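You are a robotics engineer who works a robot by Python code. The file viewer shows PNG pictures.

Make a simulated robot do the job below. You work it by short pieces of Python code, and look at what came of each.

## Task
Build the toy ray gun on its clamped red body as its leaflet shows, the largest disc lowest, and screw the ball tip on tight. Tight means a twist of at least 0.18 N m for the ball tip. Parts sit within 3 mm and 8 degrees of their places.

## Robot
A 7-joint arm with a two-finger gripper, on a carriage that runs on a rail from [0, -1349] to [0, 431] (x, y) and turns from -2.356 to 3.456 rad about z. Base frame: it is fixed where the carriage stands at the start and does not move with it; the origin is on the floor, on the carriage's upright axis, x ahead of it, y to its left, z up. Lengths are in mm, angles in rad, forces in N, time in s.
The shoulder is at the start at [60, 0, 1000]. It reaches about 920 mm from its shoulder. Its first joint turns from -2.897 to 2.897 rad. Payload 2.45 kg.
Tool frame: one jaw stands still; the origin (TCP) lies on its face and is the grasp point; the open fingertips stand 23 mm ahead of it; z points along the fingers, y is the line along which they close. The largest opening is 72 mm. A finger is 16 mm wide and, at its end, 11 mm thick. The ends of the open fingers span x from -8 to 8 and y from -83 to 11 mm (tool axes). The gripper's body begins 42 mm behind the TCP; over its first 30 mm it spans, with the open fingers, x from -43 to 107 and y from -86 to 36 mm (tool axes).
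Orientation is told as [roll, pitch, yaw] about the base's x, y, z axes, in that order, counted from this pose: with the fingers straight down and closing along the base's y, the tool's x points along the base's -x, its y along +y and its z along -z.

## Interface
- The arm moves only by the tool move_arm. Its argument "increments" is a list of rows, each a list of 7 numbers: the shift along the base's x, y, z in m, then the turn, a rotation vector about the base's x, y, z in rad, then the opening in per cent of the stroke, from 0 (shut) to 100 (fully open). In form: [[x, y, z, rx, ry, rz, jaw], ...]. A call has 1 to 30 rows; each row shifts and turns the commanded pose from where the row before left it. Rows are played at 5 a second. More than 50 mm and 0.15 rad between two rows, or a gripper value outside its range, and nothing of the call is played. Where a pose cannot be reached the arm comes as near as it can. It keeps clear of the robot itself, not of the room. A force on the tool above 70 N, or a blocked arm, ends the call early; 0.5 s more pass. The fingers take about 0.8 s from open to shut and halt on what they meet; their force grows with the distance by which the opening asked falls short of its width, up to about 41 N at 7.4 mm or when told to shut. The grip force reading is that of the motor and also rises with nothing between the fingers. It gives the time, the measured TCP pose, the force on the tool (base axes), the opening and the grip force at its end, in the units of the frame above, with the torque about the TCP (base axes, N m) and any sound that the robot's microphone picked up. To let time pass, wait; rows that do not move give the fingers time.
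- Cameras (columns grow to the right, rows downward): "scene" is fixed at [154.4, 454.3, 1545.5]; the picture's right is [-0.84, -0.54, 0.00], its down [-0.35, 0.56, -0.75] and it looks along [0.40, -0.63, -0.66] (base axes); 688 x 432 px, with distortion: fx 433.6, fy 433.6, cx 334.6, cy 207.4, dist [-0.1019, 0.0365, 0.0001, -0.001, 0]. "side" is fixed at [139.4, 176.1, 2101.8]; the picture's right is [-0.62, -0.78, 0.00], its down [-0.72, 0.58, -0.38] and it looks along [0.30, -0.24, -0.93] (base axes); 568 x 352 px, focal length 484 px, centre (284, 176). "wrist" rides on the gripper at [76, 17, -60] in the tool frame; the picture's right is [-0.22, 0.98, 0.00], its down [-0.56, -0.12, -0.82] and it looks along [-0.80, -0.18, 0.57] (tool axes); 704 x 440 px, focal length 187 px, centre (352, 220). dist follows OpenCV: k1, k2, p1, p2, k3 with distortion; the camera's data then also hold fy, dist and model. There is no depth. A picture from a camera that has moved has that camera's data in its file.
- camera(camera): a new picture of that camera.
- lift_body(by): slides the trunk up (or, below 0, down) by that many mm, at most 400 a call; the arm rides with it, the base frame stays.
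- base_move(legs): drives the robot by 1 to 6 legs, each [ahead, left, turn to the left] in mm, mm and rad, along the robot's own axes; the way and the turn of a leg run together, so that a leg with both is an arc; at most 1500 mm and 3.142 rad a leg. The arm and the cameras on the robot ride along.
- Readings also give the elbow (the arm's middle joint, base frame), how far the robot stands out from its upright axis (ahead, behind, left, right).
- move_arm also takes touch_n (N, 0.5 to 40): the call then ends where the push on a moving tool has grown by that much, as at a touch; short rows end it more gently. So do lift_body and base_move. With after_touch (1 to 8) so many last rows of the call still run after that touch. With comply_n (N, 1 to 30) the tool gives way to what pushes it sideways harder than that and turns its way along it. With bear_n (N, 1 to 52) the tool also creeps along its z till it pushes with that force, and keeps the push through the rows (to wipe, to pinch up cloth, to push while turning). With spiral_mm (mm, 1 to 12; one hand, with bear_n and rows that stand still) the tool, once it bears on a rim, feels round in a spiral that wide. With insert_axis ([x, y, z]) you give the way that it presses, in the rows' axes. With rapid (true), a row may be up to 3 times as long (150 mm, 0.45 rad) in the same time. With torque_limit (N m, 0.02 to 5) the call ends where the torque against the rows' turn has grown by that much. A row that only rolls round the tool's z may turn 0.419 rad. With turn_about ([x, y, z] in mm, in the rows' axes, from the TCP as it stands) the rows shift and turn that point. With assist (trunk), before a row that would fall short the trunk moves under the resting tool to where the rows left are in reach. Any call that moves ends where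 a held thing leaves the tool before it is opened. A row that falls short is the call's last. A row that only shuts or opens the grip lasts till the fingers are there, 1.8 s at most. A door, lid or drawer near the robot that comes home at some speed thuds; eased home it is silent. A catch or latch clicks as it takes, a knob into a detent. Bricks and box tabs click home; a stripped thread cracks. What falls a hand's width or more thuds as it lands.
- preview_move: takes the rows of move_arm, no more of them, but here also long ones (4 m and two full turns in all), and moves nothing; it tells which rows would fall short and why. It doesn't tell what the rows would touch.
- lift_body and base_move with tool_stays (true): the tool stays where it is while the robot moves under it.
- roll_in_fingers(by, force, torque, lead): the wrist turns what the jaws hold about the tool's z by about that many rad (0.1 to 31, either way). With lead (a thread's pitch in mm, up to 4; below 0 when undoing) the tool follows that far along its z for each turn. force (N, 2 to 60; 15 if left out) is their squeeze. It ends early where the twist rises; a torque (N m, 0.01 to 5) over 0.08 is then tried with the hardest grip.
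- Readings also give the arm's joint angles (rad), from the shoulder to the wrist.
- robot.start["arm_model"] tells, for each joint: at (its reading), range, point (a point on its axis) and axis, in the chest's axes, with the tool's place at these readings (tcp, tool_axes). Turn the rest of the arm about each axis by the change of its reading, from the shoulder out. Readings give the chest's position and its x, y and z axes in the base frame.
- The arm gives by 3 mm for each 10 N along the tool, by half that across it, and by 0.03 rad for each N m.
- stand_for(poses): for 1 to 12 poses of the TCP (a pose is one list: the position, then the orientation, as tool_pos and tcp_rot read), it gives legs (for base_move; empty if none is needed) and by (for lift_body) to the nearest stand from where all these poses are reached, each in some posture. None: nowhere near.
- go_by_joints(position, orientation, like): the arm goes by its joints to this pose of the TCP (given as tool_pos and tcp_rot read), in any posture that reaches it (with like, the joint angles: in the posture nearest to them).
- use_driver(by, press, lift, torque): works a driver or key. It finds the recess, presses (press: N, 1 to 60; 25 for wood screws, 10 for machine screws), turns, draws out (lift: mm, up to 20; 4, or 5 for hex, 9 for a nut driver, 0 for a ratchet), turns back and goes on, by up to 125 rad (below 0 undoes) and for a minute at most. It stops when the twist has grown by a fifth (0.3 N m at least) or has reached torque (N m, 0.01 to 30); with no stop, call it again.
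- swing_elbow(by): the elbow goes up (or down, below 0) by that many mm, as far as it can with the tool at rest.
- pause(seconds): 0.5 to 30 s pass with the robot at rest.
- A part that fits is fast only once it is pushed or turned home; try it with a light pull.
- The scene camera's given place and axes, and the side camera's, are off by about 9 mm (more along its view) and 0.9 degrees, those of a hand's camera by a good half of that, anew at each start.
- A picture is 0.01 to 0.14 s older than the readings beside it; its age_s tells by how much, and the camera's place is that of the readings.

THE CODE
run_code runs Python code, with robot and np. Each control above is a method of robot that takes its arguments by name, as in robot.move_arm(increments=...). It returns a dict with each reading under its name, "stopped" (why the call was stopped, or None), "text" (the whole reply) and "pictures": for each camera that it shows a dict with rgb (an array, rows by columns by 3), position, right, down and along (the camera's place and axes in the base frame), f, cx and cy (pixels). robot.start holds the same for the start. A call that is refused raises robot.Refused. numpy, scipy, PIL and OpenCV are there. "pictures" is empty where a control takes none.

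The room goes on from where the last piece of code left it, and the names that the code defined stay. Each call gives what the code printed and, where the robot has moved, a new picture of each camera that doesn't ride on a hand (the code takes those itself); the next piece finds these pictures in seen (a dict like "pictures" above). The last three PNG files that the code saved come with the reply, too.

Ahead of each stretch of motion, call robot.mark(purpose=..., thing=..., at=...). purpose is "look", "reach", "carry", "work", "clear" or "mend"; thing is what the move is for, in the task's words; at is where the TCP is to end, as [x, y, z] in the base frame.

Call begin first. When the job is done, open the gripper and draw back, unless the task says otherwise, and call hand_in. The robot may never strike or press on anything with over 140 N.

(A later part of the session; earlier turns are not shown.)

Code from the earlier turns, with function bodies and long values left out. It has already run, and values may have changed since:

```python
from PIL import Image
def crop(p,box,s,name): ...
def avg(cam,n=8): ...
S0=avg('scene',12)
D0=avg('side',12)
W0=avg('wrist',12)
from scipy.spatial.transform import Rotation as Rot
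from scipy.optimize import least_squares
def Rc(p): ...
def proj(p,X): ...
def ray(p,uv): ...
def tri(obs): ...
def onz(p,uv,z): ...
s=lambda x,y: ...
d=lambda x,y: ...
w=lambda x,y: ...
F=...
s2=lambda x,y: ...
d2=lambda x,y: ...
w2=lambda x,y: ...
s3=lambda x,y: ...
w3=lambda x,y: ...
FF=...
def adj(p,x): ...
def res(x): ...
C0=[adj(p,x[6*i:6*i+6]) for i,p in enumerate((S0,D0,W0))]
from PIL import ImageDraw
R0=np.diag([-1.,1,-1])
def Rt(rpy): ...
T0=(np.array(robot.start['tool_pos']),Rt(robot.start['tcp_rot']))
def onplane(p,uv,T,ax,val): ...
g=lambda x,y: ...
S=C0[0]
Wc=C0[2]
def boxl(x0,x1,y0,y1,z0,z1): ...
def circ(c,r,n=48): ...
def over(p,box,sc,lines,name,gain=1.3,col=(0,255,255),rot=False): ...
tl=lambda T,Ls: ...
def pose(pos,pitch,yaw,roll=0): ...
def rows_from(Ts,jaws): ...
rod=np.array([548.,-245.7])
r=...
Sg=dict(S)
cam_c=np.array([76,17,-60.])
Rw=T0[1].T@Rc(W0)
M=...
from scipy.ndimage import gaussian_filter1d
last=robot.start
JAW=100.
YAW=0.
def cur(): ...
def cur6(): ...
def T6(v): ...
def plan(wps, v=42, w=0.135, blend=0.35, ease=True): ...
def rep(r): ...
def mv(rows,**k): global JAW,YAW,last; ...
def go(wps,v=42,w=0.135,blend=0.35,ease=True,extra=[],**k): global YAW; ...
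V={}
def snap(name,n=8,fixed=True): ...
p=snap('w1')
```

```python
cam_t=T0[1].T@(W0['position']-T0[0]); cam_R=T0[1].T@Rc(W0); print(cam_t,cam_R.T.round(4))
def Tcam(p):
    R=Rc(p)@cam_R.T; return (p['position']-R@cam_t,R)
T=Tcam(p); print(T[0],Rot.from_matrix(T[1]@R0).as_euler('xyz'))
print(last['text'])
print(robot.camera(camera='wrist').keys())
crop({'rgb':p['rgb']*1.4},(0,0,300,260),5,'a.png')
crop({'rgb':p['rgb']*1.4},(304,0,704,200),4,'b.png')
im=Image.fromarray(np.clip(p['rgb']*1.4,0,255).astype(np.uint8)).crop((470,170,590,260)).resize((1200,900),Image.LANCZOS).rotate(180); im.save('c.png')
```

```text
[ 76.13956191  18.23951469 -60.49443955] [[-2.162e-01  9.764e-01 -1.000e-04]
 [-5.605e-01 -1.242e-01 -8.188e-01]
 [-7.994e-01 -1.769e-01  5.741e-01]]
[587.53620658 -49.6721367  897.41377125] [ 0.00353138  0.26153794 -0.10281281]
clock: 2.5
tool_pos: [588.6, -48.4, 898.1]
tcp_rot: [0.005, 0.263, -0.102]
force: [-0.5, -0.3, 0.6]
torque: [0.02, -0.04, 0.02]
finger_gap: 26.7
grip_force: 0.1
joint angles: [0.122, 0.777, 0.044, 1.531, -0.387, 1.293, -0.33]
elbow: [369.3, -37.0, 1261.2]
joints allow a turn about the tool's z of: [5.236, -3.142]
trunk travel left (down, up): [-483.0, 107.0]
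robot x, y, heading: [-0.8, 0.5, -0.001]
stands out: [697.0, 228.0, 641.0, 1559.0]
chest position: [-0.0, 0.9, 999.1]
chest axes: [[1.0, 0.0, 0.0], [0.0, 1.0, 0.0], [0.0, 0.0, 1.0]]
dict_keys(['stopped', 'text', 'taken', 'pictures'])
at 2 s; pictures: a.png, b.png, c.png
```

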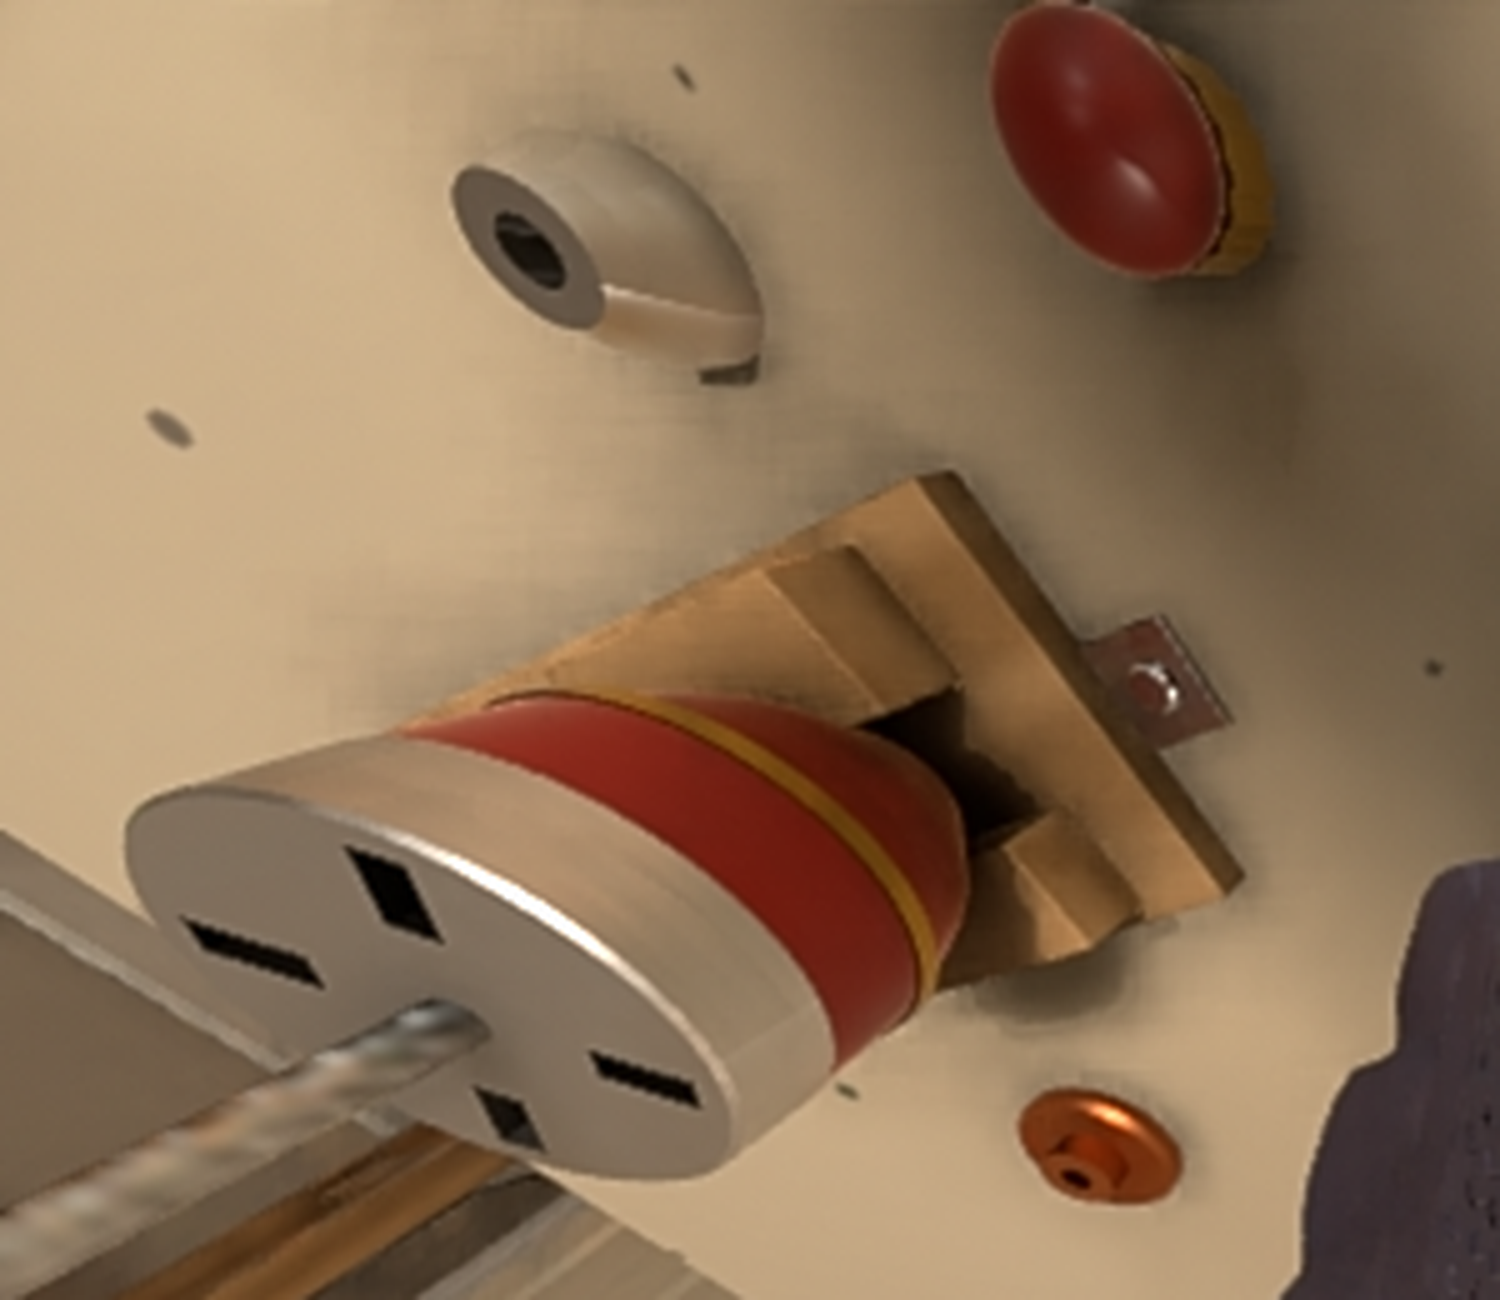

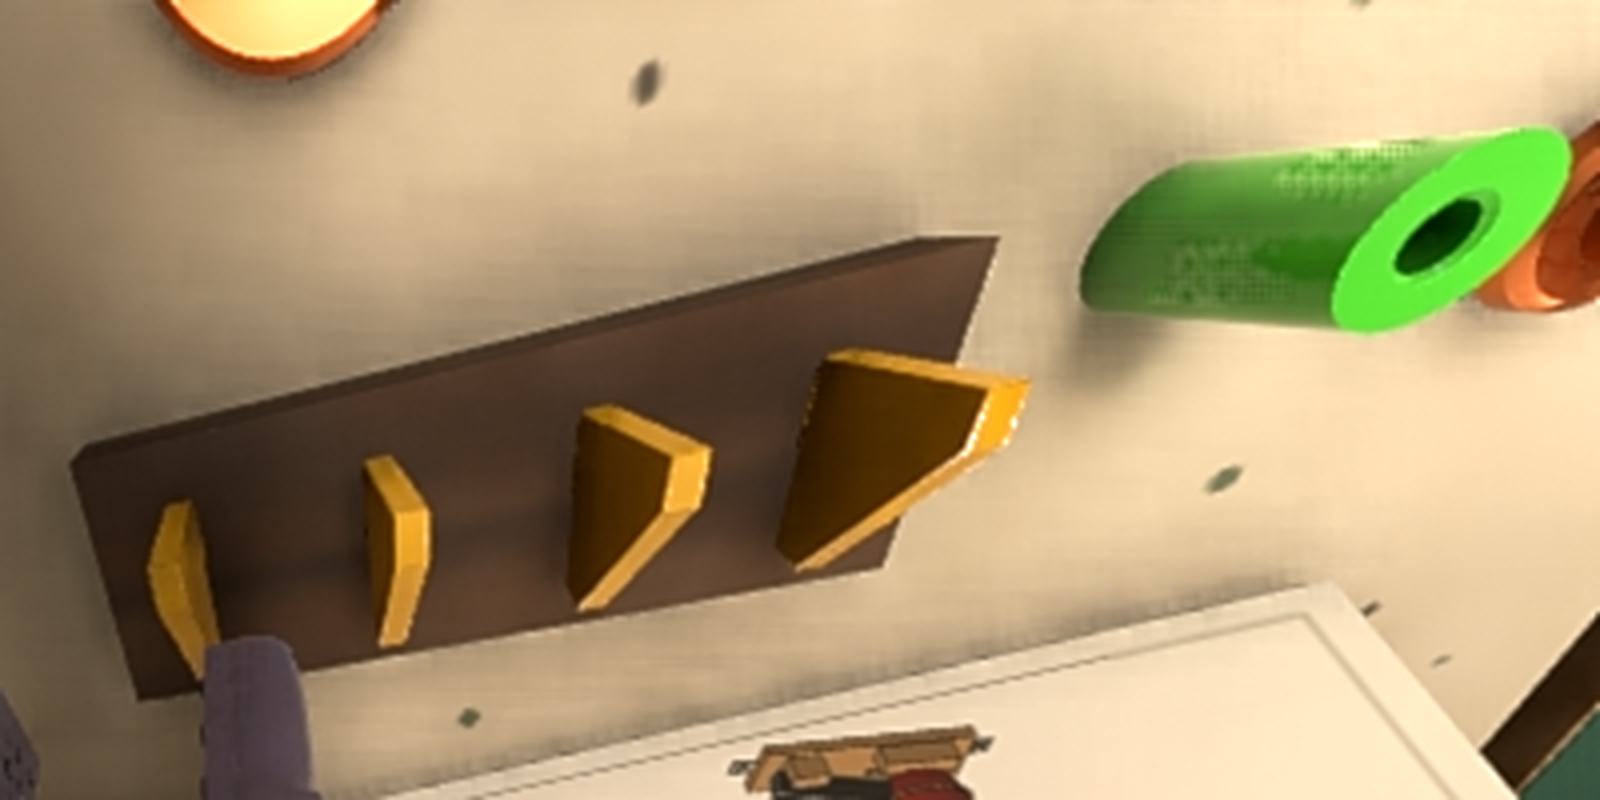

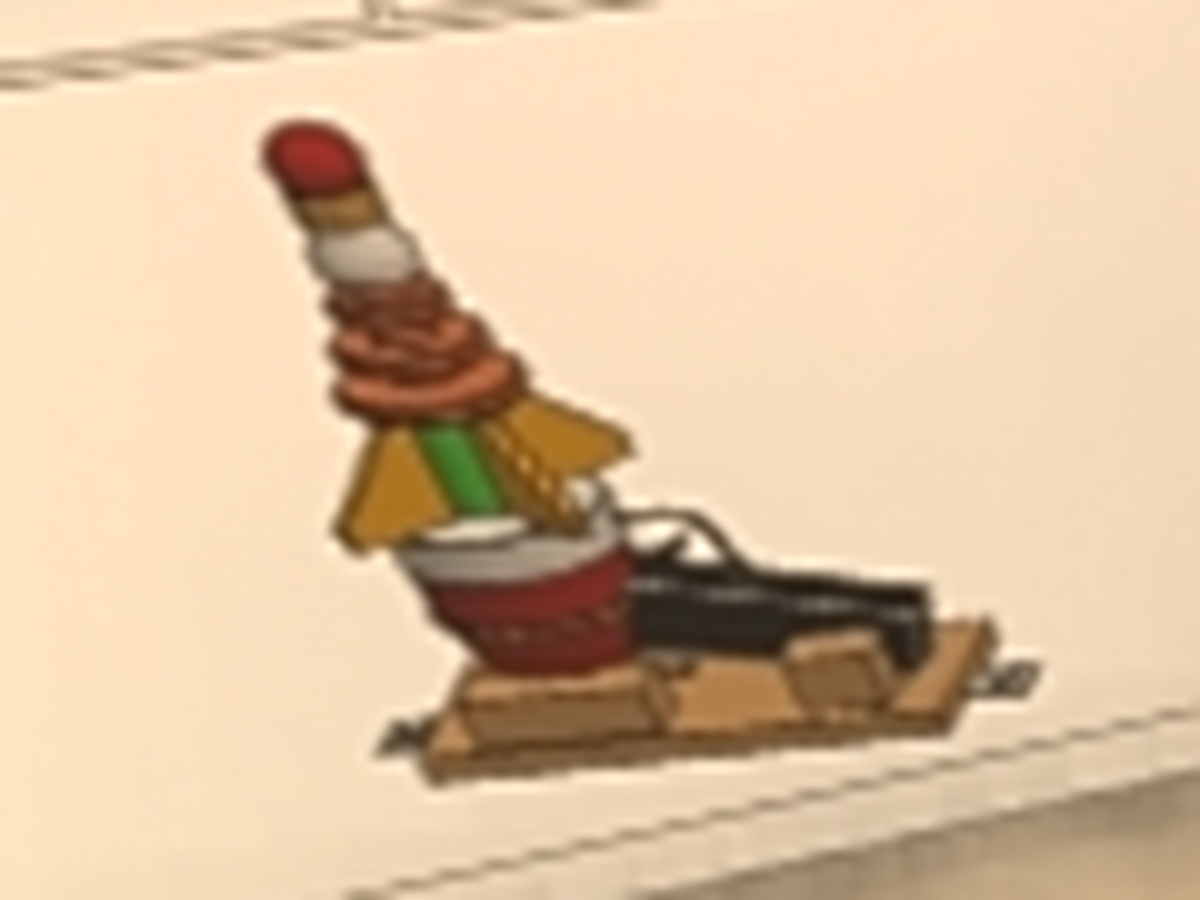

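```python
OBS={}  # point -> {view:uv}
for k,v in F.items():
    if k in ('r1','r2','r3','rod'): continue
    OBS[k]={n:uv for n,uv in zip(('S','D','w0'),v) if uv is not None}
a=lambda x,y:(x/5,y/5); b=lambda x,y:(304+x/4,y/4)
def add(view,dct):
    for k,uv in dct.items(): OBS.setdefault(k,{})[view]=tuple(uv)
add('w1',{'k1':b(647,82),'k2':a(1434,667),'k3':b(469,717),'k5':b(1224,478),'k7':a(170,428),'cone':a(530,250),'mid':a(1076,1177),'green':b(1446,233),
 'slotA':a(396,896),'slotB':a(257,954),'slotC':a(645,1080),'b1':a(917,478),'b2':a(1227,896),'Lbl':b(1325,581)})
add('S',{'k9':s(983,586),'k10':s(274,1012)}); add('w0',{'k9':w(408,178),'k10':w(1233,310),'k11':w(1276,489)}); add('D',{'k10':d(305,961)}); add('w1',{'k9':a(683,77),'k11':b(1370,608)})
def adjw(p,m,e=np.zeros(6)):
    # m: mount error in tool axes, e: this view's error in base axes
    q=dict(p); Rtool=Rc(p)@cam_R.T
    R=Rot.from_rotvec(Rtool@m[3:6]+e[3:]).as_matrix()@Rc(p)
    q['position']=p['position']+Rtool@m[:3]+e[:3]; q['right'],q['down'],q['along']=R.T; return q
EXTRA=[]
def bundle(verbose=True):
    global CAM,PT,MOUNT,ZT
    views=sorted({v for o in OBS.values() for v in o if v not in('S','D')}); keys=[k for k in OBS if len(OBS[k])>1]
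    base={'S':S0,'D':D0,**{v:V[v] for v in views}}
    X0=np.array([tri([(base[v],uv) for v,uv in OBS[k].items()]) for k in keys]); n0=19+6*len(views)
    idx={v:[i for i,k in enumerate(keys) if v in OBS[k]] for v in base}
    UV={v:np.array([OBS[keys[i]][v] for i in idx[v]]) for v in base}
    sg=np.array([0.9 if k[0] in 'LT' else 0.3 for k in keys]); tb=[i for i,k in enumerate(keys) if k[0] in 'kT']
    def cams(x): return {'S':adj(S0,x[:6]),'D':adj(D0,x[6:12]),**{v:adjw(V[v],x[12:18],x[19+6*i:25+6*i]) for i,v in enumerate(views)}}
    def res(x):
        C=cams(x); X=x[n0:].reshape(-1,3)
        r=[((proj(C[v],X[idx[v]])-UV[v])/sg[idx[v],None]).ravel() for v in C]
        r+=[(X[tb,2]-x[18])/0.4,x[:12]/np.tile([6]*3+[.01]*3,2),x[12:18]/np.array([3.5]*3+[.006]*3),x[19:n0]/np.tile([.6]*3+[.002]*3,len(views))]
        for f in EXTRA: r.append(f(C,dict(zip(keys,X)),x))
        return np.concatenate(r)
    sol=least_squares(res,np.r_[np.zeros(18),760,np.zeros(6*len(views)),X0.ravel()],loss='soft_l1',x_scale='jac',max_nfev=60)
    x=sol.x; CAM=cams(x); PT=dict(zip(keys,x[n0:].reshape(-1,3))); MOUNT=x[12:18]; ZT=x[18]
    np.set_printoptions(suppress=True,linewidth=160)
    print('cost',sol.cost,'table',ZT); print(x[:18].reshape(3,6).round(4))
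    for i,v in enumerate(views): print(v,x[19+6*i:25+6*i].round(4))
    if verbose:
        for k in keys: print(k,PT[k].round(1),max(np.linalg.norm(proj(CAM[v],PT[k])[0]-uv) for v,uv in OBS[k].items()).round(2))
bundle()
T=V['w1']['T']
over(CAM['w1'],(230,140,420,300),7,tl(T,boxl(-8,8,0,11,-23,23)+boxl(-8,8,-26.7-11,-26.7,-23,23)),'a.png',2.0)
```

```text
cost 16.355333013243214 table 764.5709751765604
[[-0.2802 -1.962   2.9819  0.0082 -0.0071 -0.001 ]
 [ 0.4839  1.8539 -5.7032  0.008  -0.0049  0.0032]
 [-5.1657 -0.3442 -0.0595 -0.0019 -0.0018  0.0011]]
w0 [ 0.0988  0.1056  0.3404  0.0009 -0.0008  0.0003]
w1 [-0.1009 -0.1046 -0.3187 -0.0007  0.0006 -0.0002]
big [487.9  -6.3 781.2] 0.06
green [592.7 149.3 812.4] 0.34
small [610.4 225.  782.4] 0.14
cone [ 467.1 -217.3  786.5] 0.33
mid [ 661.2 -297.6  783.3] 0.27
slotA [ 535.2 -226.4  869.5] 0.13
slotB [ 535.  -259.7  869.3] 0.28
slotC [ 568.2 -226.2  869.9] 0.29
k1 [537.6  52.2 764.5] 0.11
k2 [ 567.5 -122.2  764.5] 0.17
k3 [663.4   9.3 764.6] 0.27
k4 [508.2 176.5 764.5] 0.14
k5 [649.6 183.2 764.6] 0.16
k6 [564.5 168.7 764.5] 0.11
k7 [ 453.  -340.7  764.6] 0.16
k8 [532.2 185.2 764.6] 0.16
b1 [ 507.5 -193.3  774.9] 0.37
b2 [ 596.6 -193.6  776. ] 0.25
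Ltl [ 831.2  212.7 1030.8] 0.53
Ltr [ 832.4 -207.9 1029.5] 0.08
Lbr [ 685.8 -210.1  761.8] 0.12
Lbl [681.6 212.2 769.5] 0.52
T1 [ 401.  -508.   764.6] 0.35
T2 [ 888.1 -514.6  764.6] 1.85
T3 [891.2 284.8 764.6] 0.72
k9 [ 453.4 -191.4  764.7] 0.41
k10 [587.5 167.1 764.5] 0.09
k11 [697.  232.2 764.7] 0.37
at 2 s; pictures: a.png
```

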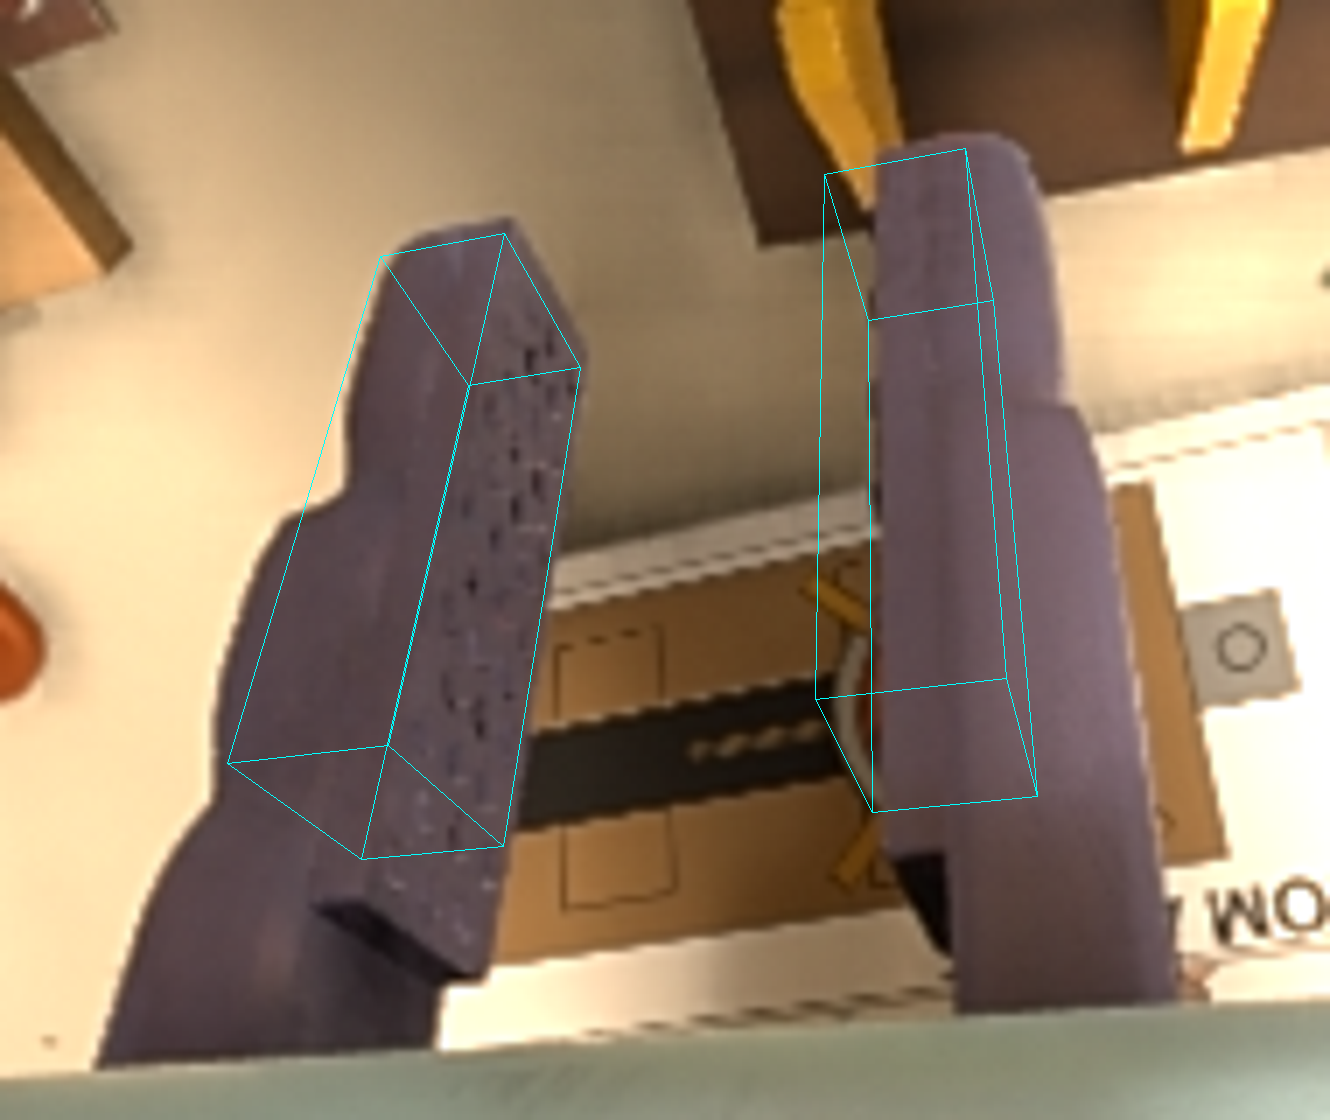

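```python
over(V['w0'],(140,150,410,310),5.5,[],'a.png',2.6)
over(V['w1'],(240,150,410,310),8,[],'b.png',2.6)
```

```text
at 2 s; pictures: a.png, b.png
```

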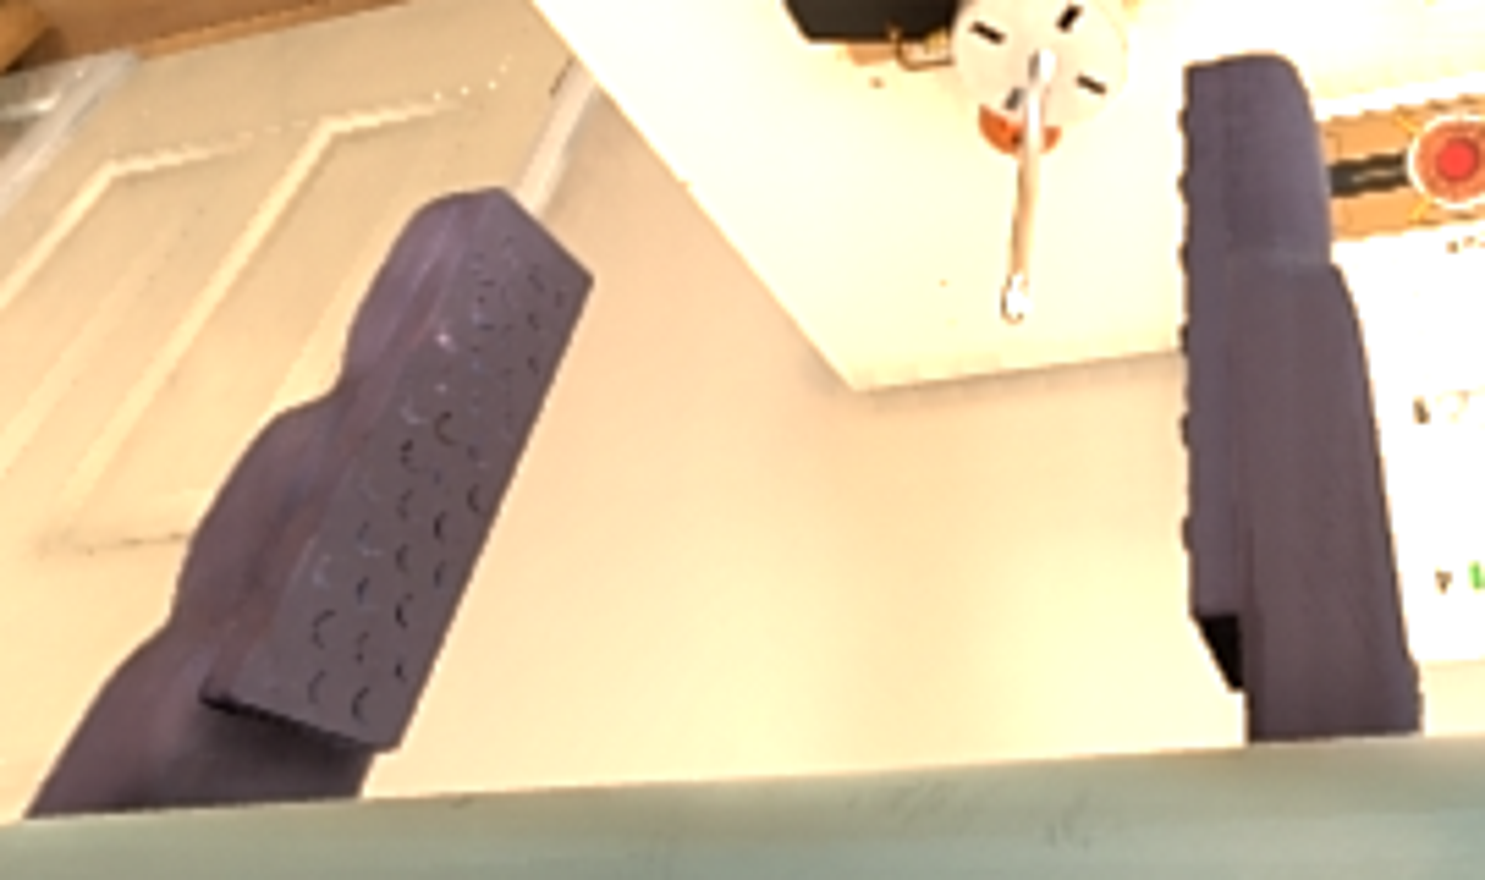

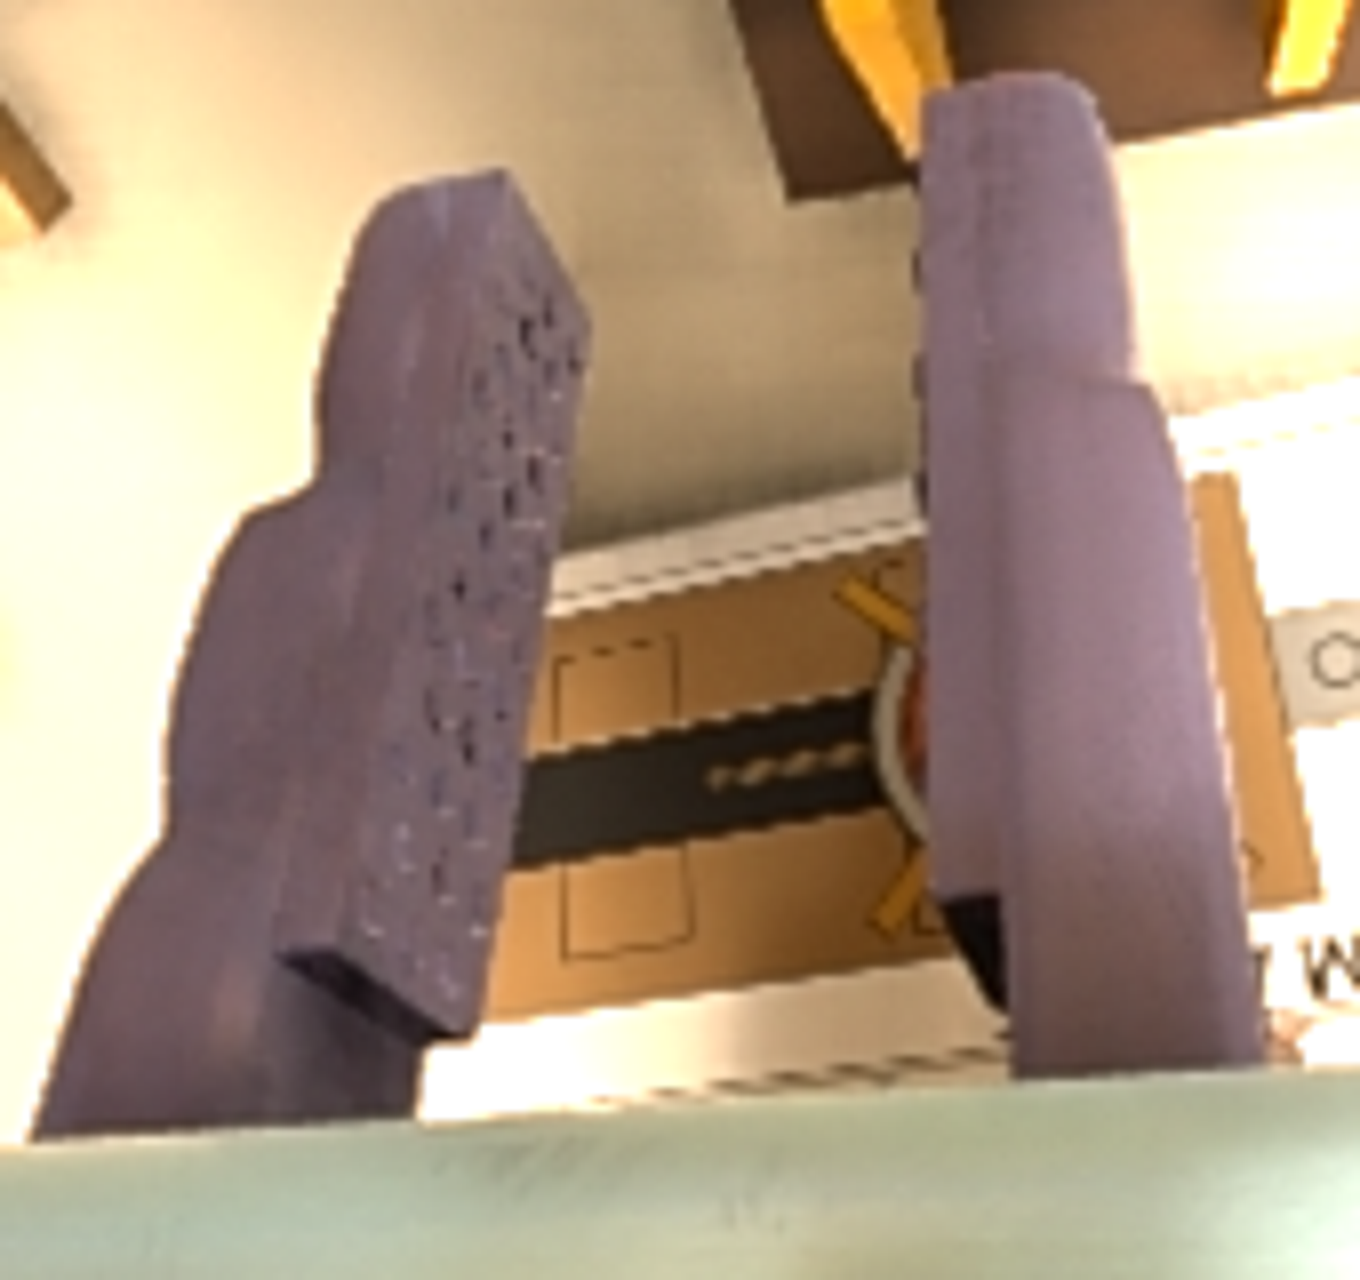

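```python
fa=lambda x,y:(140+x/5.5,150+y/5.5); fb=lambda x,y:(240+x/8,150+y/8)
# (x, which jaw, tip?, uv)
FING=[(8,0,1,fb(921,91)),(8,0,0,fb(930,897)),(-8,0,0,fb(992,1010)),
(8,1,1,fb(503,165)),(-8,1,1,fb(593,320)),(8,1,0,fb(332,947)),(-8,1,0,fb(470,1038)),
(8,2,1,fa(497,184)),(-8,2,1,fa(595,277)),(8,2,0,fa(224,692)),(-8,2,0,fa(396,750))]
cam_t=np.array([76.,17.4,-60.])
def toolcam(m):
    R=Rot.from_rotvec(m[3:6]).as_matrix()@cam_R
    return dict(position=cam_t+m[:3],right=R[:,0],down=R[:,1],along=R[:,2],f=186.7,cx=352.,cy=220.)
def fres(m,e):
    g=[0,e[0],72]
    X=[[x/8*e[2],-g[j],23 if t else e[1]] for x,j,t,_ in FING]
    return (proj(toolcam(m),X)-np.array([f[3] for f in FING]))
so=least_squares(lambda x:np.r_[fres(x[:6],x[6:]).ravel()/0.3,x[:3]/4,x[3:6]/0.006,(x[8]-8)/0.3],np.r_[np.zeros(6),26,-30,8])
print(so.x.round(4)); print(fres(so.x[:6],so.x[6:]).round(2).tolist())
print(np.sqrt(np.diag(np.linalg.inv(so.jac.T@so.jac))).round(4))
```

```text
[ -9.8987  -6.2125   5.937    0.0038  -0.0031  -0.0055  27.8255 -29.7969   7.5518]
[[0.14, -0.12], [0.14, -0.17], [-0.39, -0.05], [0.3, -0.18], [-0.16, 0.24], [-0.51, -0.37], [0.48, 0.71], [-0.04, -0.16], [-0.27, 0.11], [0.54, 0.19], [-0.29, -0.1]]
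[0.2951 0.2033 0.4018 0.0017 0.0024 0.0029 0.0998 0.2142 0.0671]
at 2 s; pictures: none, as the robot has not moved
```

```python
def toolcam(m):
    R=Rot.from_rotvec(m[3:6]).as_matrix()@cam_R
    return dict(position=cam_t+m[:3],right=R[:,0],down=R[:,1],along=R[:,2],f=186.7*(1+m[6]),cx=352.+m[7],cy=220.+m[8],dist=np.array([m[9],0,0,0,0]))
def adjw(p,m,e=np.zeros(6)):
    q=dict(p); T=Tcam(p); T=(T[0]+e[:3],Rot.from_rotvec(e[3:]).as_matrix()@T[1]); c=toolcam(m); q.update(c)
    q['position']=T[0]+T[1]@c['position']; q['right'],q['down'],q['along']=(T[1]@Rc(c)).T; q['Tt']=T; return q
def fres(m,e):
    g=[-e[3],e[0]+e[3],72+e[3]]
    X=[[x/8*e[2],-g[j],23 if t else e[1]] for x,j,t,_ in FING]
    return (proj(toolcam(m),X)-np.array([f[3] for f in FING]))
def bundle(verbose=True,sf=0.01,sc=1.,sk=0.002):
    global CAM,PT,MOUNT,ZT
    views=sorted({v for o in OBS.values() for v in o if v not in('S','D')}); keys=[k for k in OBS if len(OBS[k])>1]
    base={'S':S0,'D':D0,**{v:V[v] for v in views}}
    X0=np.array([tri([(base[v],uv) for v,uv in OBS[k].items()]) for k in keys]); n0=27+6*len(views)
    idx={v:[i for i,k in enumerate(keys) if v in OBS[k]] for v in base}
    UV={v:np.array([OBS[keys[i]][v] for i in idx[v]]) for v in base}
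    sg=np.array([0.9 if k[0] in 'LT' else 0.3 for k in keys]); tb=[i for i,k in enumerate(keys) if k[0] in 'kT']
    def cams(x): return {'S':adj(S0,x[:6]),'D':adj(D0,x[6:12]),**{v:adjw(V[v],x[12:22],x[27+6*i:33+6*i]) for i,v in enumerate(views)}}
    def res(x):
        C=cams(x); X=x[n0:].reshape(-1,3)
        r=[((proj(C[v],X[idx[v]])-UV[v])/sg[idx[v],None]).ravel() for v in C]
        r+=[(X[tb,2]-x[22])/0.4,x[:12]/np.tile([7]*3+[.01]*3,2),x[12:22]/np.array([5]*3+[.006]*3+[sf,sc,sc,sk]),x[27:n0]/np.tile([.6]*3+[.002]*3,len(views))]
        r+=[fres(x[12:22],x[23:27]).ravel()/0.5,(x[23:27]-[26.5,-30,8,0.3])/[0.6,5,0.4,0.4]]
        for f in EXTRA: r.append(f(C,dict(zip(keys,X)),x))
        return np.concatenate(r)
    sol=least_squares(res,np.r_[np.zeros(22),765,26.5,-30,8,0.3,np.zeros(6*len(views)),X0.ravel()],loss='soft_l1',f_scale=2,x_scale='jac',max_nfev=60)
    x=sol.x; CAM=cams(x); PT=dict(zip(keys,x[n0:].reshape(-1,3))); MOUNT=x[12:22]; ZT=x[22]
    print('cost',sol.cost,'table',ZT); print(x[:12].reshape(2,6).round(4)); print(MOUNT.round(4),x[23:27].round(2))
    for i,v in enumerate(views): print(v,x[27+6*i:33+6*i].round(4))
    if verbose:
        for k in keys: print(k,PT[k].round(1),max(np.linalg.norm(proj(CAM[v],PT[k])[0]-uv) for v,uv in OBS[k].items()).round(2))
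bundle(False,0.03,3,0.02)
bundle(True,0.003,0.5,0.001)
```

```text
cost 23.36774942863685 table 759.670922773962
[[-1.4472 -4.005  -0.0136  0.005  -0.0065  0.0027]
 [ 0.4555  1.4325 -4.5534  0.004  -0.004   0.0073]]
[-8.9122 -5.0292  4.611   0.0006  0.0023 -0.0035 -0.0077  0.3159 -1.4594  0.0012] [ 26.8  -30.92   7.7    0.82]
w0 [-0.0772 -0.0513  0.0871  0.001   0.0005 -0.0003]
w1 [ 0.0845  0.0692 -0.055  -0.0001  0.0007 -0.0003]
cost 25.737071418226325 table 760.024641952196
[[-0.0921 -6.7351 -1.8076  0.0059 -0.0059  0.0037]
 [ 1.7141  0.3451 -9.3616  0.004  -0.0042  0.008 ]]
[-8.5755 -5.0673  3.9672  0.0013 -0.0001 -0.0042 -0.0023  0.1076 -0.4144  0.0004] [ 26.77 -31.14   7.71   0.84]
w0 [-0.1073  0.0022  0.3103  0.0015  0.0001 -0.0002]
w1 [ 0.0953  0.0398 -0.2345 -0.0001  0.0003 -0.0003]
big [489.4 -11.5 776.9] 0.05
green [593.6 144.8 807.5] 0.36
small [610.8 220.6 777.6] 0.13
cone [ 470.  -223.   782.1] 0.28
mid [ 664.7 -302.6  779. ] 0.2
slotA [ 538.2 -231.5  865.2] 0.14
slotB [ 538.3 -265.   865. ] 0.25
slotC [ 571.3 -231.2  865.7] 0.28
k1 [538.9  47.3 760. ] 0.14
k2 [ 569.9 -127.3  760. ] 0.17
k3 [665.    5.  760.1] 0.22
k4 [508.8 171.5 759.9] 0.17
k5 [650.1 178.8 760. ] 0.18
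k6 [565.1 164.  759.9] 0.15
k7 [ 456.4 -347.1  760. ] 0.12
k8 [532.8 180.3 760. ] 0.16
b1 [ 510.2 -198.7  770.6] 0.36
b2 [ 599.4 -198.6  771.6] 0.25
Ltl [ 832.3  210.  1025.7] 0.47
Ltr [ 835.7 -211.1 1025.2] 0.17
Lbr [ 688.9 -214.9  757.1] 0.14
Lbl [682.1 208.1 764.8] 0.53
T1 [ 405.2 -515.5  760. ] 0.25
T2 [ 893.1 -520.1  760. ] 1.6
T3 [890.8 281.8 760. ] 0.63
k9 [ 456.  -197.2  760.2] 0.45
k10 [588.1 162.4 760. ] 0.12
k11 [697.1 227.8 760.1] 0.36
at 2 s; pictures: none, as the robot has not moved
```

```python
c1=CAM['w1']
# fin obs: fin index, corner, side(-1 = -y face), uv
FO=[(1,0,-1,b(363,460)),(1,0,1,b(389,455)),(1,1,-1,b(394,513)),(1,1,1,b(428,508)),(1,2,-1,b(398,568)),(1,2,1,b(430,563)),(1,3,-1,b(380,647)),(1,3,1,b(405,644)),
(2,0,-1,b(583,411)),(2,0,1,b(611,404)),(2,1,-1,b(671,455)),(2,1,1,b(712,446)),(2,2,-1,b(664,515)),(2,2,1,b(701,509)),(2,3,-1,b(578,611)),(2,3,1,b(604,607)),
(3,0,-1,b(825,357)),(3,0,1,b(855,350)),(3,1,-1,b(986,390)),(3,1,1,b(1032,380)),(3,2,-1,b(963,457)),(3,2,1,b(1005,448)),(3,3,-1,b(795,572)),(3,3,1,b(820,568)),
(0,0,-1,b(168,504)),(0,0,1,b(191,500)),(0,1,-1,b(147,568)),(0,1,1,b(180,563))]
def finpt(x,i,c,sd):
    u=np.array([np.cos(x[3]),np.sin(x[3]),0]); n=np.array([-u[1],u[0],0])
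    r,h=[(0,0),(0,x[6]),(x[7],x[6]),(x[8],x[9])][c]
    return x[:3]+n*(i*x[4]+sd*x[5]/2)+u*r+[0,0,h]
def rr(x):
    r=[proj(c1,finpt(x,i,c,sd))[0]-uv for i,c,sd,uv in FO]
    for i in range(4):
        for c,nm in enumerate(('b','t','t2','o')):
            for v,uv in zip(('S','D','w0'),FF['f%d%s'%(i+1,nm)]):
                if uv is not None: r.append((proj(CAM[v],finpt(x,i,c,0))[0]-uv)*0.7)
    return np.ravel(r)
so=least_squares(rr,[577,-58,780,-.1,45,5,48,9,40,8]); FX=so.x; print(FX.round(2),np.degrees(FX[3]),np.abs(so.fun).max())
SL={135:[a(345,846),a(408,866),a(445,944),a(386,925)],-135:[a(185,918),a(308,960),a(328,990),a(204,949)],45:[a(587,1050),a(694,1086),a(701,1110),a(598,1075)],-45:[a(472,1085),a(520,1101),a(547,1152),a(500,1136)]}
for k,v in SL.items():
    X=np.array([onz(c1,uv,865.3) for uv in v]); print(k,X.mean(0).round(2),X[:,:2].round(1).tolist(),np.linalg.norm(X-np.roll(X,1,0),axis=1).round(1))
for uv in [b(70,464),b(999,237),b(884,567),b(139,699)]: print(onz(c1,uv,780).round(1))
```

```text
[577.7  -57.65 781.63  -0.09  45.11   5.78  43.79   9.41  39.5    9.55] -5.420814052683673 0.8442436669420204
135 [ 538.35 -231.32  865.3 ] [[531.5, -228.9], [535.8, -224.0], [545.3, -233.8], [540.8, -238.6]] [13.4  6.6 13.7  6.6]
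-135 [ 538.39 -264.45  865.3 ] [[531.5, -266.8], [541.2, -257.9], [545.4, -261.9], [535.5, -271.3]] [ 6.  13.1  5.8 13.7]
45 [ 571.5  -231.89  865.3 ] [[564.5, -234.6], [574.5, -225.1], [578.5, -229.4], [568.5, -238.5]] [ 5.6 13.7  5.8 13.5]
-45 [ 571.05 -264.57  865.3 ] [[564.2, -262.1], [568.7, -258.0], [578.1, -267.1], [573.2, -271.1]] [12.7  6.1 13.   6.3]
[563.  -79.2 780. ]
[579.8 101.5 780. ]
[639.9  96.5 780. ]
[622.3 -84.5 780. ]
at 2 s; pictures: none, as the robot has not moved
```

```python
def un(psi):
    a=np.radians(psi); return np.array([np.cos(a),np.sin(a),0]),np.array([-np.sin(a),np.cos(a),0])
RY=-5.35
def fin_tcp(i,off=0,z=828):
    u,n=un(RY); q=np.array([577.7,-57.5,0])+u*17.5+n*(45.05*i+2.9+off); q[2]=z; return q
def snap(name,n=8,fixed=True):
    p=avg('wrist',n); p['T']=cur(); p['gap']=last['finger_gap']; p['q']=last['joint angles']; V[name]=p
    if fixed: p['scene']=avg('scene',2); p['side']=avg('side',2)
    T=Tcam(p); print('cam-derived',T[0].round(2),np.degrees(Rot.from_matrix(T[1]@R0).as_euler('xyz')).round(2))
    return adjw(p,MOUNT)
def finl(o,psi,t=5.8):
    u,n=un(psi); pr=[(0,0),(0,45),(9.4,45),(39.5,10),(39.5,0),(0,0)]
    return [np.array([o+u*r+n*sd*t/2+[0,0,h] for r,h in pr]) for sd in(-1,1)]
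print(Tcam(V['w1'])[0],fin_tcp(0,3))
robot.mark(purpose='reach',thing='first fin',at=fin_tcp(0).tolist())
go([[*fin_tcp(0,4,862),0,15,RY,30],[*fin_tcp(0,3),0,15,RY,25]],v=25)
c=snap('w2')
L=sum([finl(np.array([577.7,-57.5,780.5])+un(RY)[1]*45.05*i,RY) for i in range(4)],[])
over(c,(200,60,704,330),3,L,'a.png',1.5)
```

```text
[587.61601585 -48.83816038 897.9303435 ] [595.6738779  -53.25739311 828.        ]
{'stopped': None, 'clock': 3.7, 'tool_pos': [594.8, -55.0, 825.1], 'tcp_rot': [-0.005, 0.259, -0.093], 'force': [0.0, -0.3, 0.4], 'torque': [-0.05, 0.0, 0.0], 'finger_gap': 18.8, 'grip_force': 0.2, 'joint angles': [0.124, 0.904, 0.038, 1.524, -0.353, 1.141, -0.286]}
  > joints allow a turn about the tool's z of: [5.061, -3.142]
cam-derived [594.95 -56.64 826.43] [-0.31 14.84 -5.53]
at 4 s; pictures: scene, side, a.png
```

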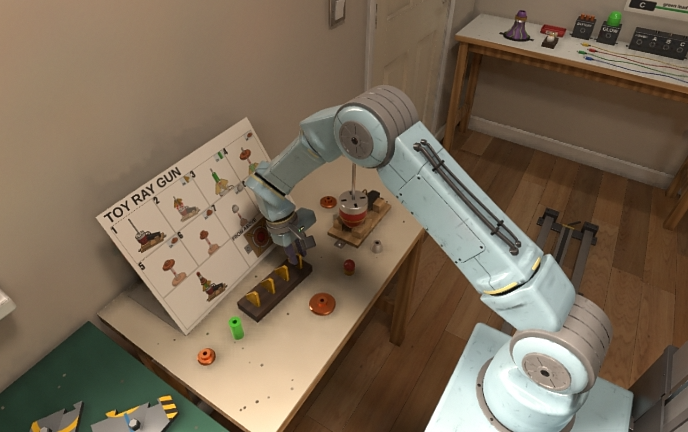

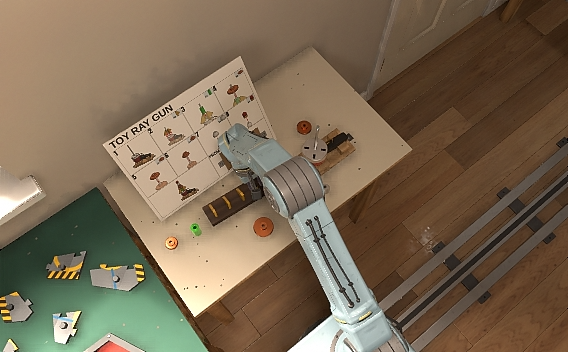

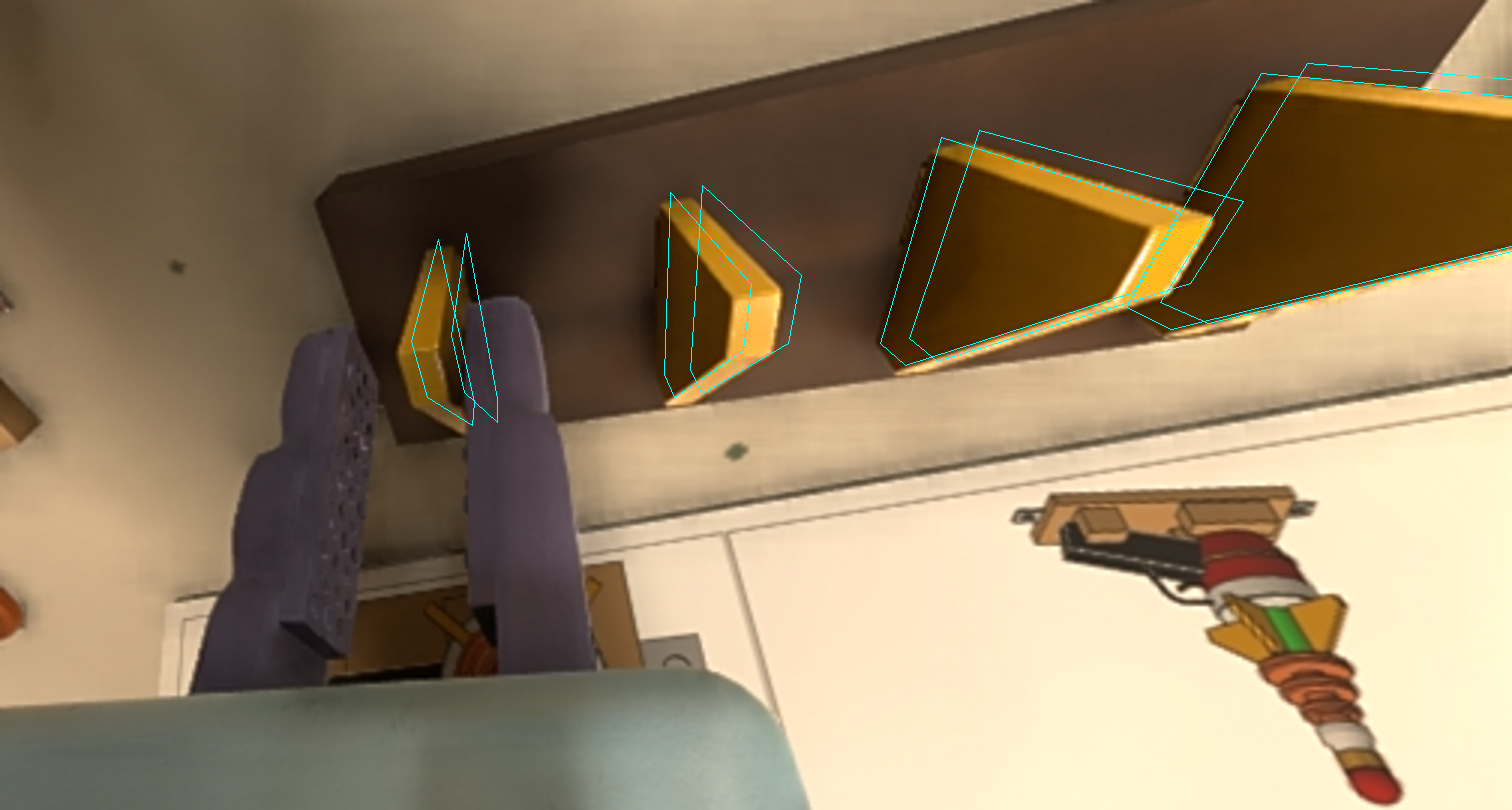

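```python
def Tmean(p):
    A=Tcam0(p); B=p['T']
    return ((A[0]+B[0])/2,Rot.from_matrix([A[1],B[1]]).mean().as_matrix())
def Tcam0(p):
    R=Rc(p)@cam_R.T; return (p['position']-R@cam_t,R)
Tcam=Tmean
def pnp(p,pairs,sp=1.0,sr=0.003):
    X=np.array([q[0] for q in pairs]); U=np.array([q[1] for q in pairs])
    so=least_squares(lambda e:np.r_[((proj(adjw(p,MOUNT,e),X)-U)/0.4).ravel(),e[:3]/sp,e[3:]/sr],np.zeros(6),loss='soft_l1',f_scale=2,x_scale='jac')
    c=adjw(p,MOUNT,so.x); print('pnp',so.x.round(4),'res',np.linalg.norm(proj(c,X)-U,axis=1).round(1)); print(' tool',c['Tt'][0].round(2),np.degrees(Rot.from_matrix(c['Tt'][1]@R0).as_euler('xyz')).round(2)); return c
e=lambda x,y:(200+x/3,60+y/3)
o2={'F0_1_-1':e(398,351),'F0_1_1':e(437,347),'F0_0_-1':e(428,250),'F0_0_1':e(455,246),'F1_0_-1':e(660,203),'F1_0_1':e(692,197),'F1_1_-1':e(733,299),'F1_1_1':e(782,290),'F1_2_-1':e(727,362),'F1_2_1':e(772,355),'F1_3_-1':e(665,406),'F1_3_1':e(694,402),
'F2_0_-1':e(933,149),'F2_0_1':e(969,143),'F2_1_-1':e(1152,229),'F2_1_1':e(1214,216),'F2_2_-1':e(1116,299),'F2_2_1':e(1171,291),'F2_3_-1':e(893,374),'k2':e(177,267),'k3':e(736,452),'R0':e(314,203),'R3':e(398,445)}
add('w2',o2); add('w1',{'F%d_%d_%d'%(i,c_,sd):uv for i,c_,sd,uv in FO}); add('w1',{'R0':b(70,464),'R1':b(999,237),'R2':b(884,567),'R3':b(139,699)})
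bundle(True,0.003,0.5,0.001)
T=CAM['w2']['Tt']; print(T[0])
for k in ('F0_1_-1','F0_1_1','F0_0_-1','F0_0_1'): print(k,(T[1].T@(PT[k]-T[0])).round(2))
```

```text
cost 43.076256844139635 table 759.7647473638264
[[-0.0344 -7.183  -2.3505  0.0055 -0.0067  0.0038]
 [ 1.466   0.3404 -9.6592  0.0035 -0.0049  0.008 ]]
[-8.603  -4.9991  4.1799  0.0016 -0.0012 -0.0036 -0.0023  0.2037 -0.4587  0.0006] [ 26.78 -31.04   7.7    0.83]
w0 [-0.073   0.0214  0.3981  0.0015  0.0001  0.0004]
w1 [ 0.1957 -0.6963 -0.3147 -0.0008 -0.      0.0001]
w2 [-0.1315  0.7326  0.0019  0.0004  0.0001 -0.0011]
big [490.2 -12.2 776.7] 0.05
green [594.3 144.1 807.3] 0.36
small [611.6 219.9 777.3] 0.13
cone [ 470.7 -223.8  781.9] 0.27
mid [ 665.5 -303.4  779. ] 0.19
slotA [ 539.  -232.3  865. ] 0.14
slotB [ 539.  -265.8  864.8] 0.25
slotC [ 572.  -232.   865.5] 0.28
k1 [539.6  46.6 759.8] 0.11
k2 [ 570.7 -128.1  759.8] 0.18
k3 [666.    4.1 759.8] 0.26
k4 [509.5 170.7 759.7] 0.18
k5 [650.9 178.1 759.8] 0.17
k6 [565.9 163.2 759.7] 0.15
k7 [ 457.2 -348.1  759.8] 0.12
k8 [533.5 179.5 759.8] 0.16
b1 [ 510.9 -199.5  770.4] 0.36
b2 [ 600.2 -199.4  771.4] 0.25
Ltl [ 832.8  209.4 1025.7] 0.48
Ltr [ 836.4 -211.8 1025.3] 0.17
Lbr [ 689.7 -215.8  757. ] 0.14
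Lbl [682.8 207.4 764.5] 0.52
T1 [ 406.  -516.5  759.8] 0.26
T2 [ 894.4 -521.4  759.8] 1.59
T3 [891.7 281.  759.8] 0.65
k9 [ 456.8 -198.   759.9] 0.46
k10 [588.9 161.7 759.7] 0.12
k11 [697.9 227.1 759.9] 0.38
F0_1_-1 [579.1 -62.  822.5] 0.26
F0_1_1 [579.5 -55.8 823.6] 0.27
F0_0_-1 [577.  -60.3 785.8] 0.06
F0_0_1 [577.8 -55.1 785.5] 0.03
F1_0_-1 [581.7 -16.7 783.3] 0.06
F1_0_1 [582.3 -11.1 783.3] 0.19
F1_1_-1 [581.9 -16.7 826.4] 0.47
F1_1_1 [582.9 -10.6 825.3] 0.03
F1_2_-1 [591.8 -17.1 825.1] 0.19
F1_2_1 [592.7 -11.1 824.6] 0.12
F1_3_-1 [622.  -20.  790.4] 0.07
F1_3_1 [623.3 -13.8 789.4] 0.29
F2_0_-1 [586.6  28.9 781.4] 0.04
F2_0_1 [587.2  34.3 781.5] 0.25
F2_1_-1 [586.7  28.4 825.1] 0.41
F2_1_1 [587.5  35.1 824.1] 0.29
F2_2_-1 [595.5  28.2 824.9] 0.92
F2_2_1 [596.3  34.2 824.5] 1.1
F2_3_-1 [627.3  25.8 788.6] 0.13
R0 [563.4 -79.1 783.1] 0.04
R3 [621.1 -84.  784.3] 0.02
[594.74213156 -55.08739193 825.7668799 ]
F0_1_-1 [13.62 -8.32  7.03]
F0_1_1 [14.   -2.13  5.98]
F0_0_-1 [ 6.3 -6.7 43.1]
F0_0_1 [ 5.95 -1.4  43.22]
at 4 s; pictures: none, as the robot has not moved
```

```python
CMD=np.array([595.07,-54.86,824.9,-0.286,14.93,-5.51])
def cur6(): return CMD.copy()
def meas6():
    r=np.degrees(last['tcp_rot']); y=r[2]+360*round((CMD[5]-r[2])/360)
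    return np.r_[last['tool_pos'],r[0],r[1],y]
def mv(rows,**k):
    global last,JAW,CMD
    for i in range(0,len(rows),30):
        rs=rows[i:i+30]
        last=robot.move_arm(increments=rs,**k); JAW=rs[-1][6]; rep(last)
        for r in rs:
            T=T6(CMD); R=Rot.from_rotvec(r[3:6]).as_matrix()@T[1]; eu=np.degrees(Rot.from_matrix(R@R0).as_euler('xyz')); eu[2]+=360*round((CMD[5]-eu[2])/360)
            CMD=np.r_[T[0]+np.array(r[:3])*1000,eu]
        if last['stopped'] or 'bear_n' in k or 'comply_n' in k: CMD=meas6()
        print('  cmd',CMD.round(2),'meas-cmd',(meas6()-CMD).round(2))
        if last['stopped']: break
    return last
def row(d,jaw,r=(0,0,0)): return [float(v) for v in (*(np.array(d)/1000),*r,jaw)]
u,n=un(RY)
mv([row(-2.3*n+[0,0,1.5],15),row([0,0,0],0)])
```

```text
{'stopped': None, 'clock': 4.6, 'tool_pos': [593.8, -56.2, 828.2], 'tcp_rot': [-0.005, 0.257, -0.093], 'force': [0.3, -0.1, -0.4], 'torque': [-0.02, 0.01, 0.01], 'finger_gap': 6.1, 'grip_force': 40.2, 'joint angles': [0.127, 0.899, 0.037, 1.525, -0.354, 1.143, -0.29]}
  > joints allow a turn about the tool's z of: [5.061, -3.142]
  cmd [594.86 -57.15 826.4   -0.29  14.93  -5.51] meas-cmd [-1.06  0.95  1.8  -0.   -0.2   0.18]
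at 5 s; pictures: scene, side
```

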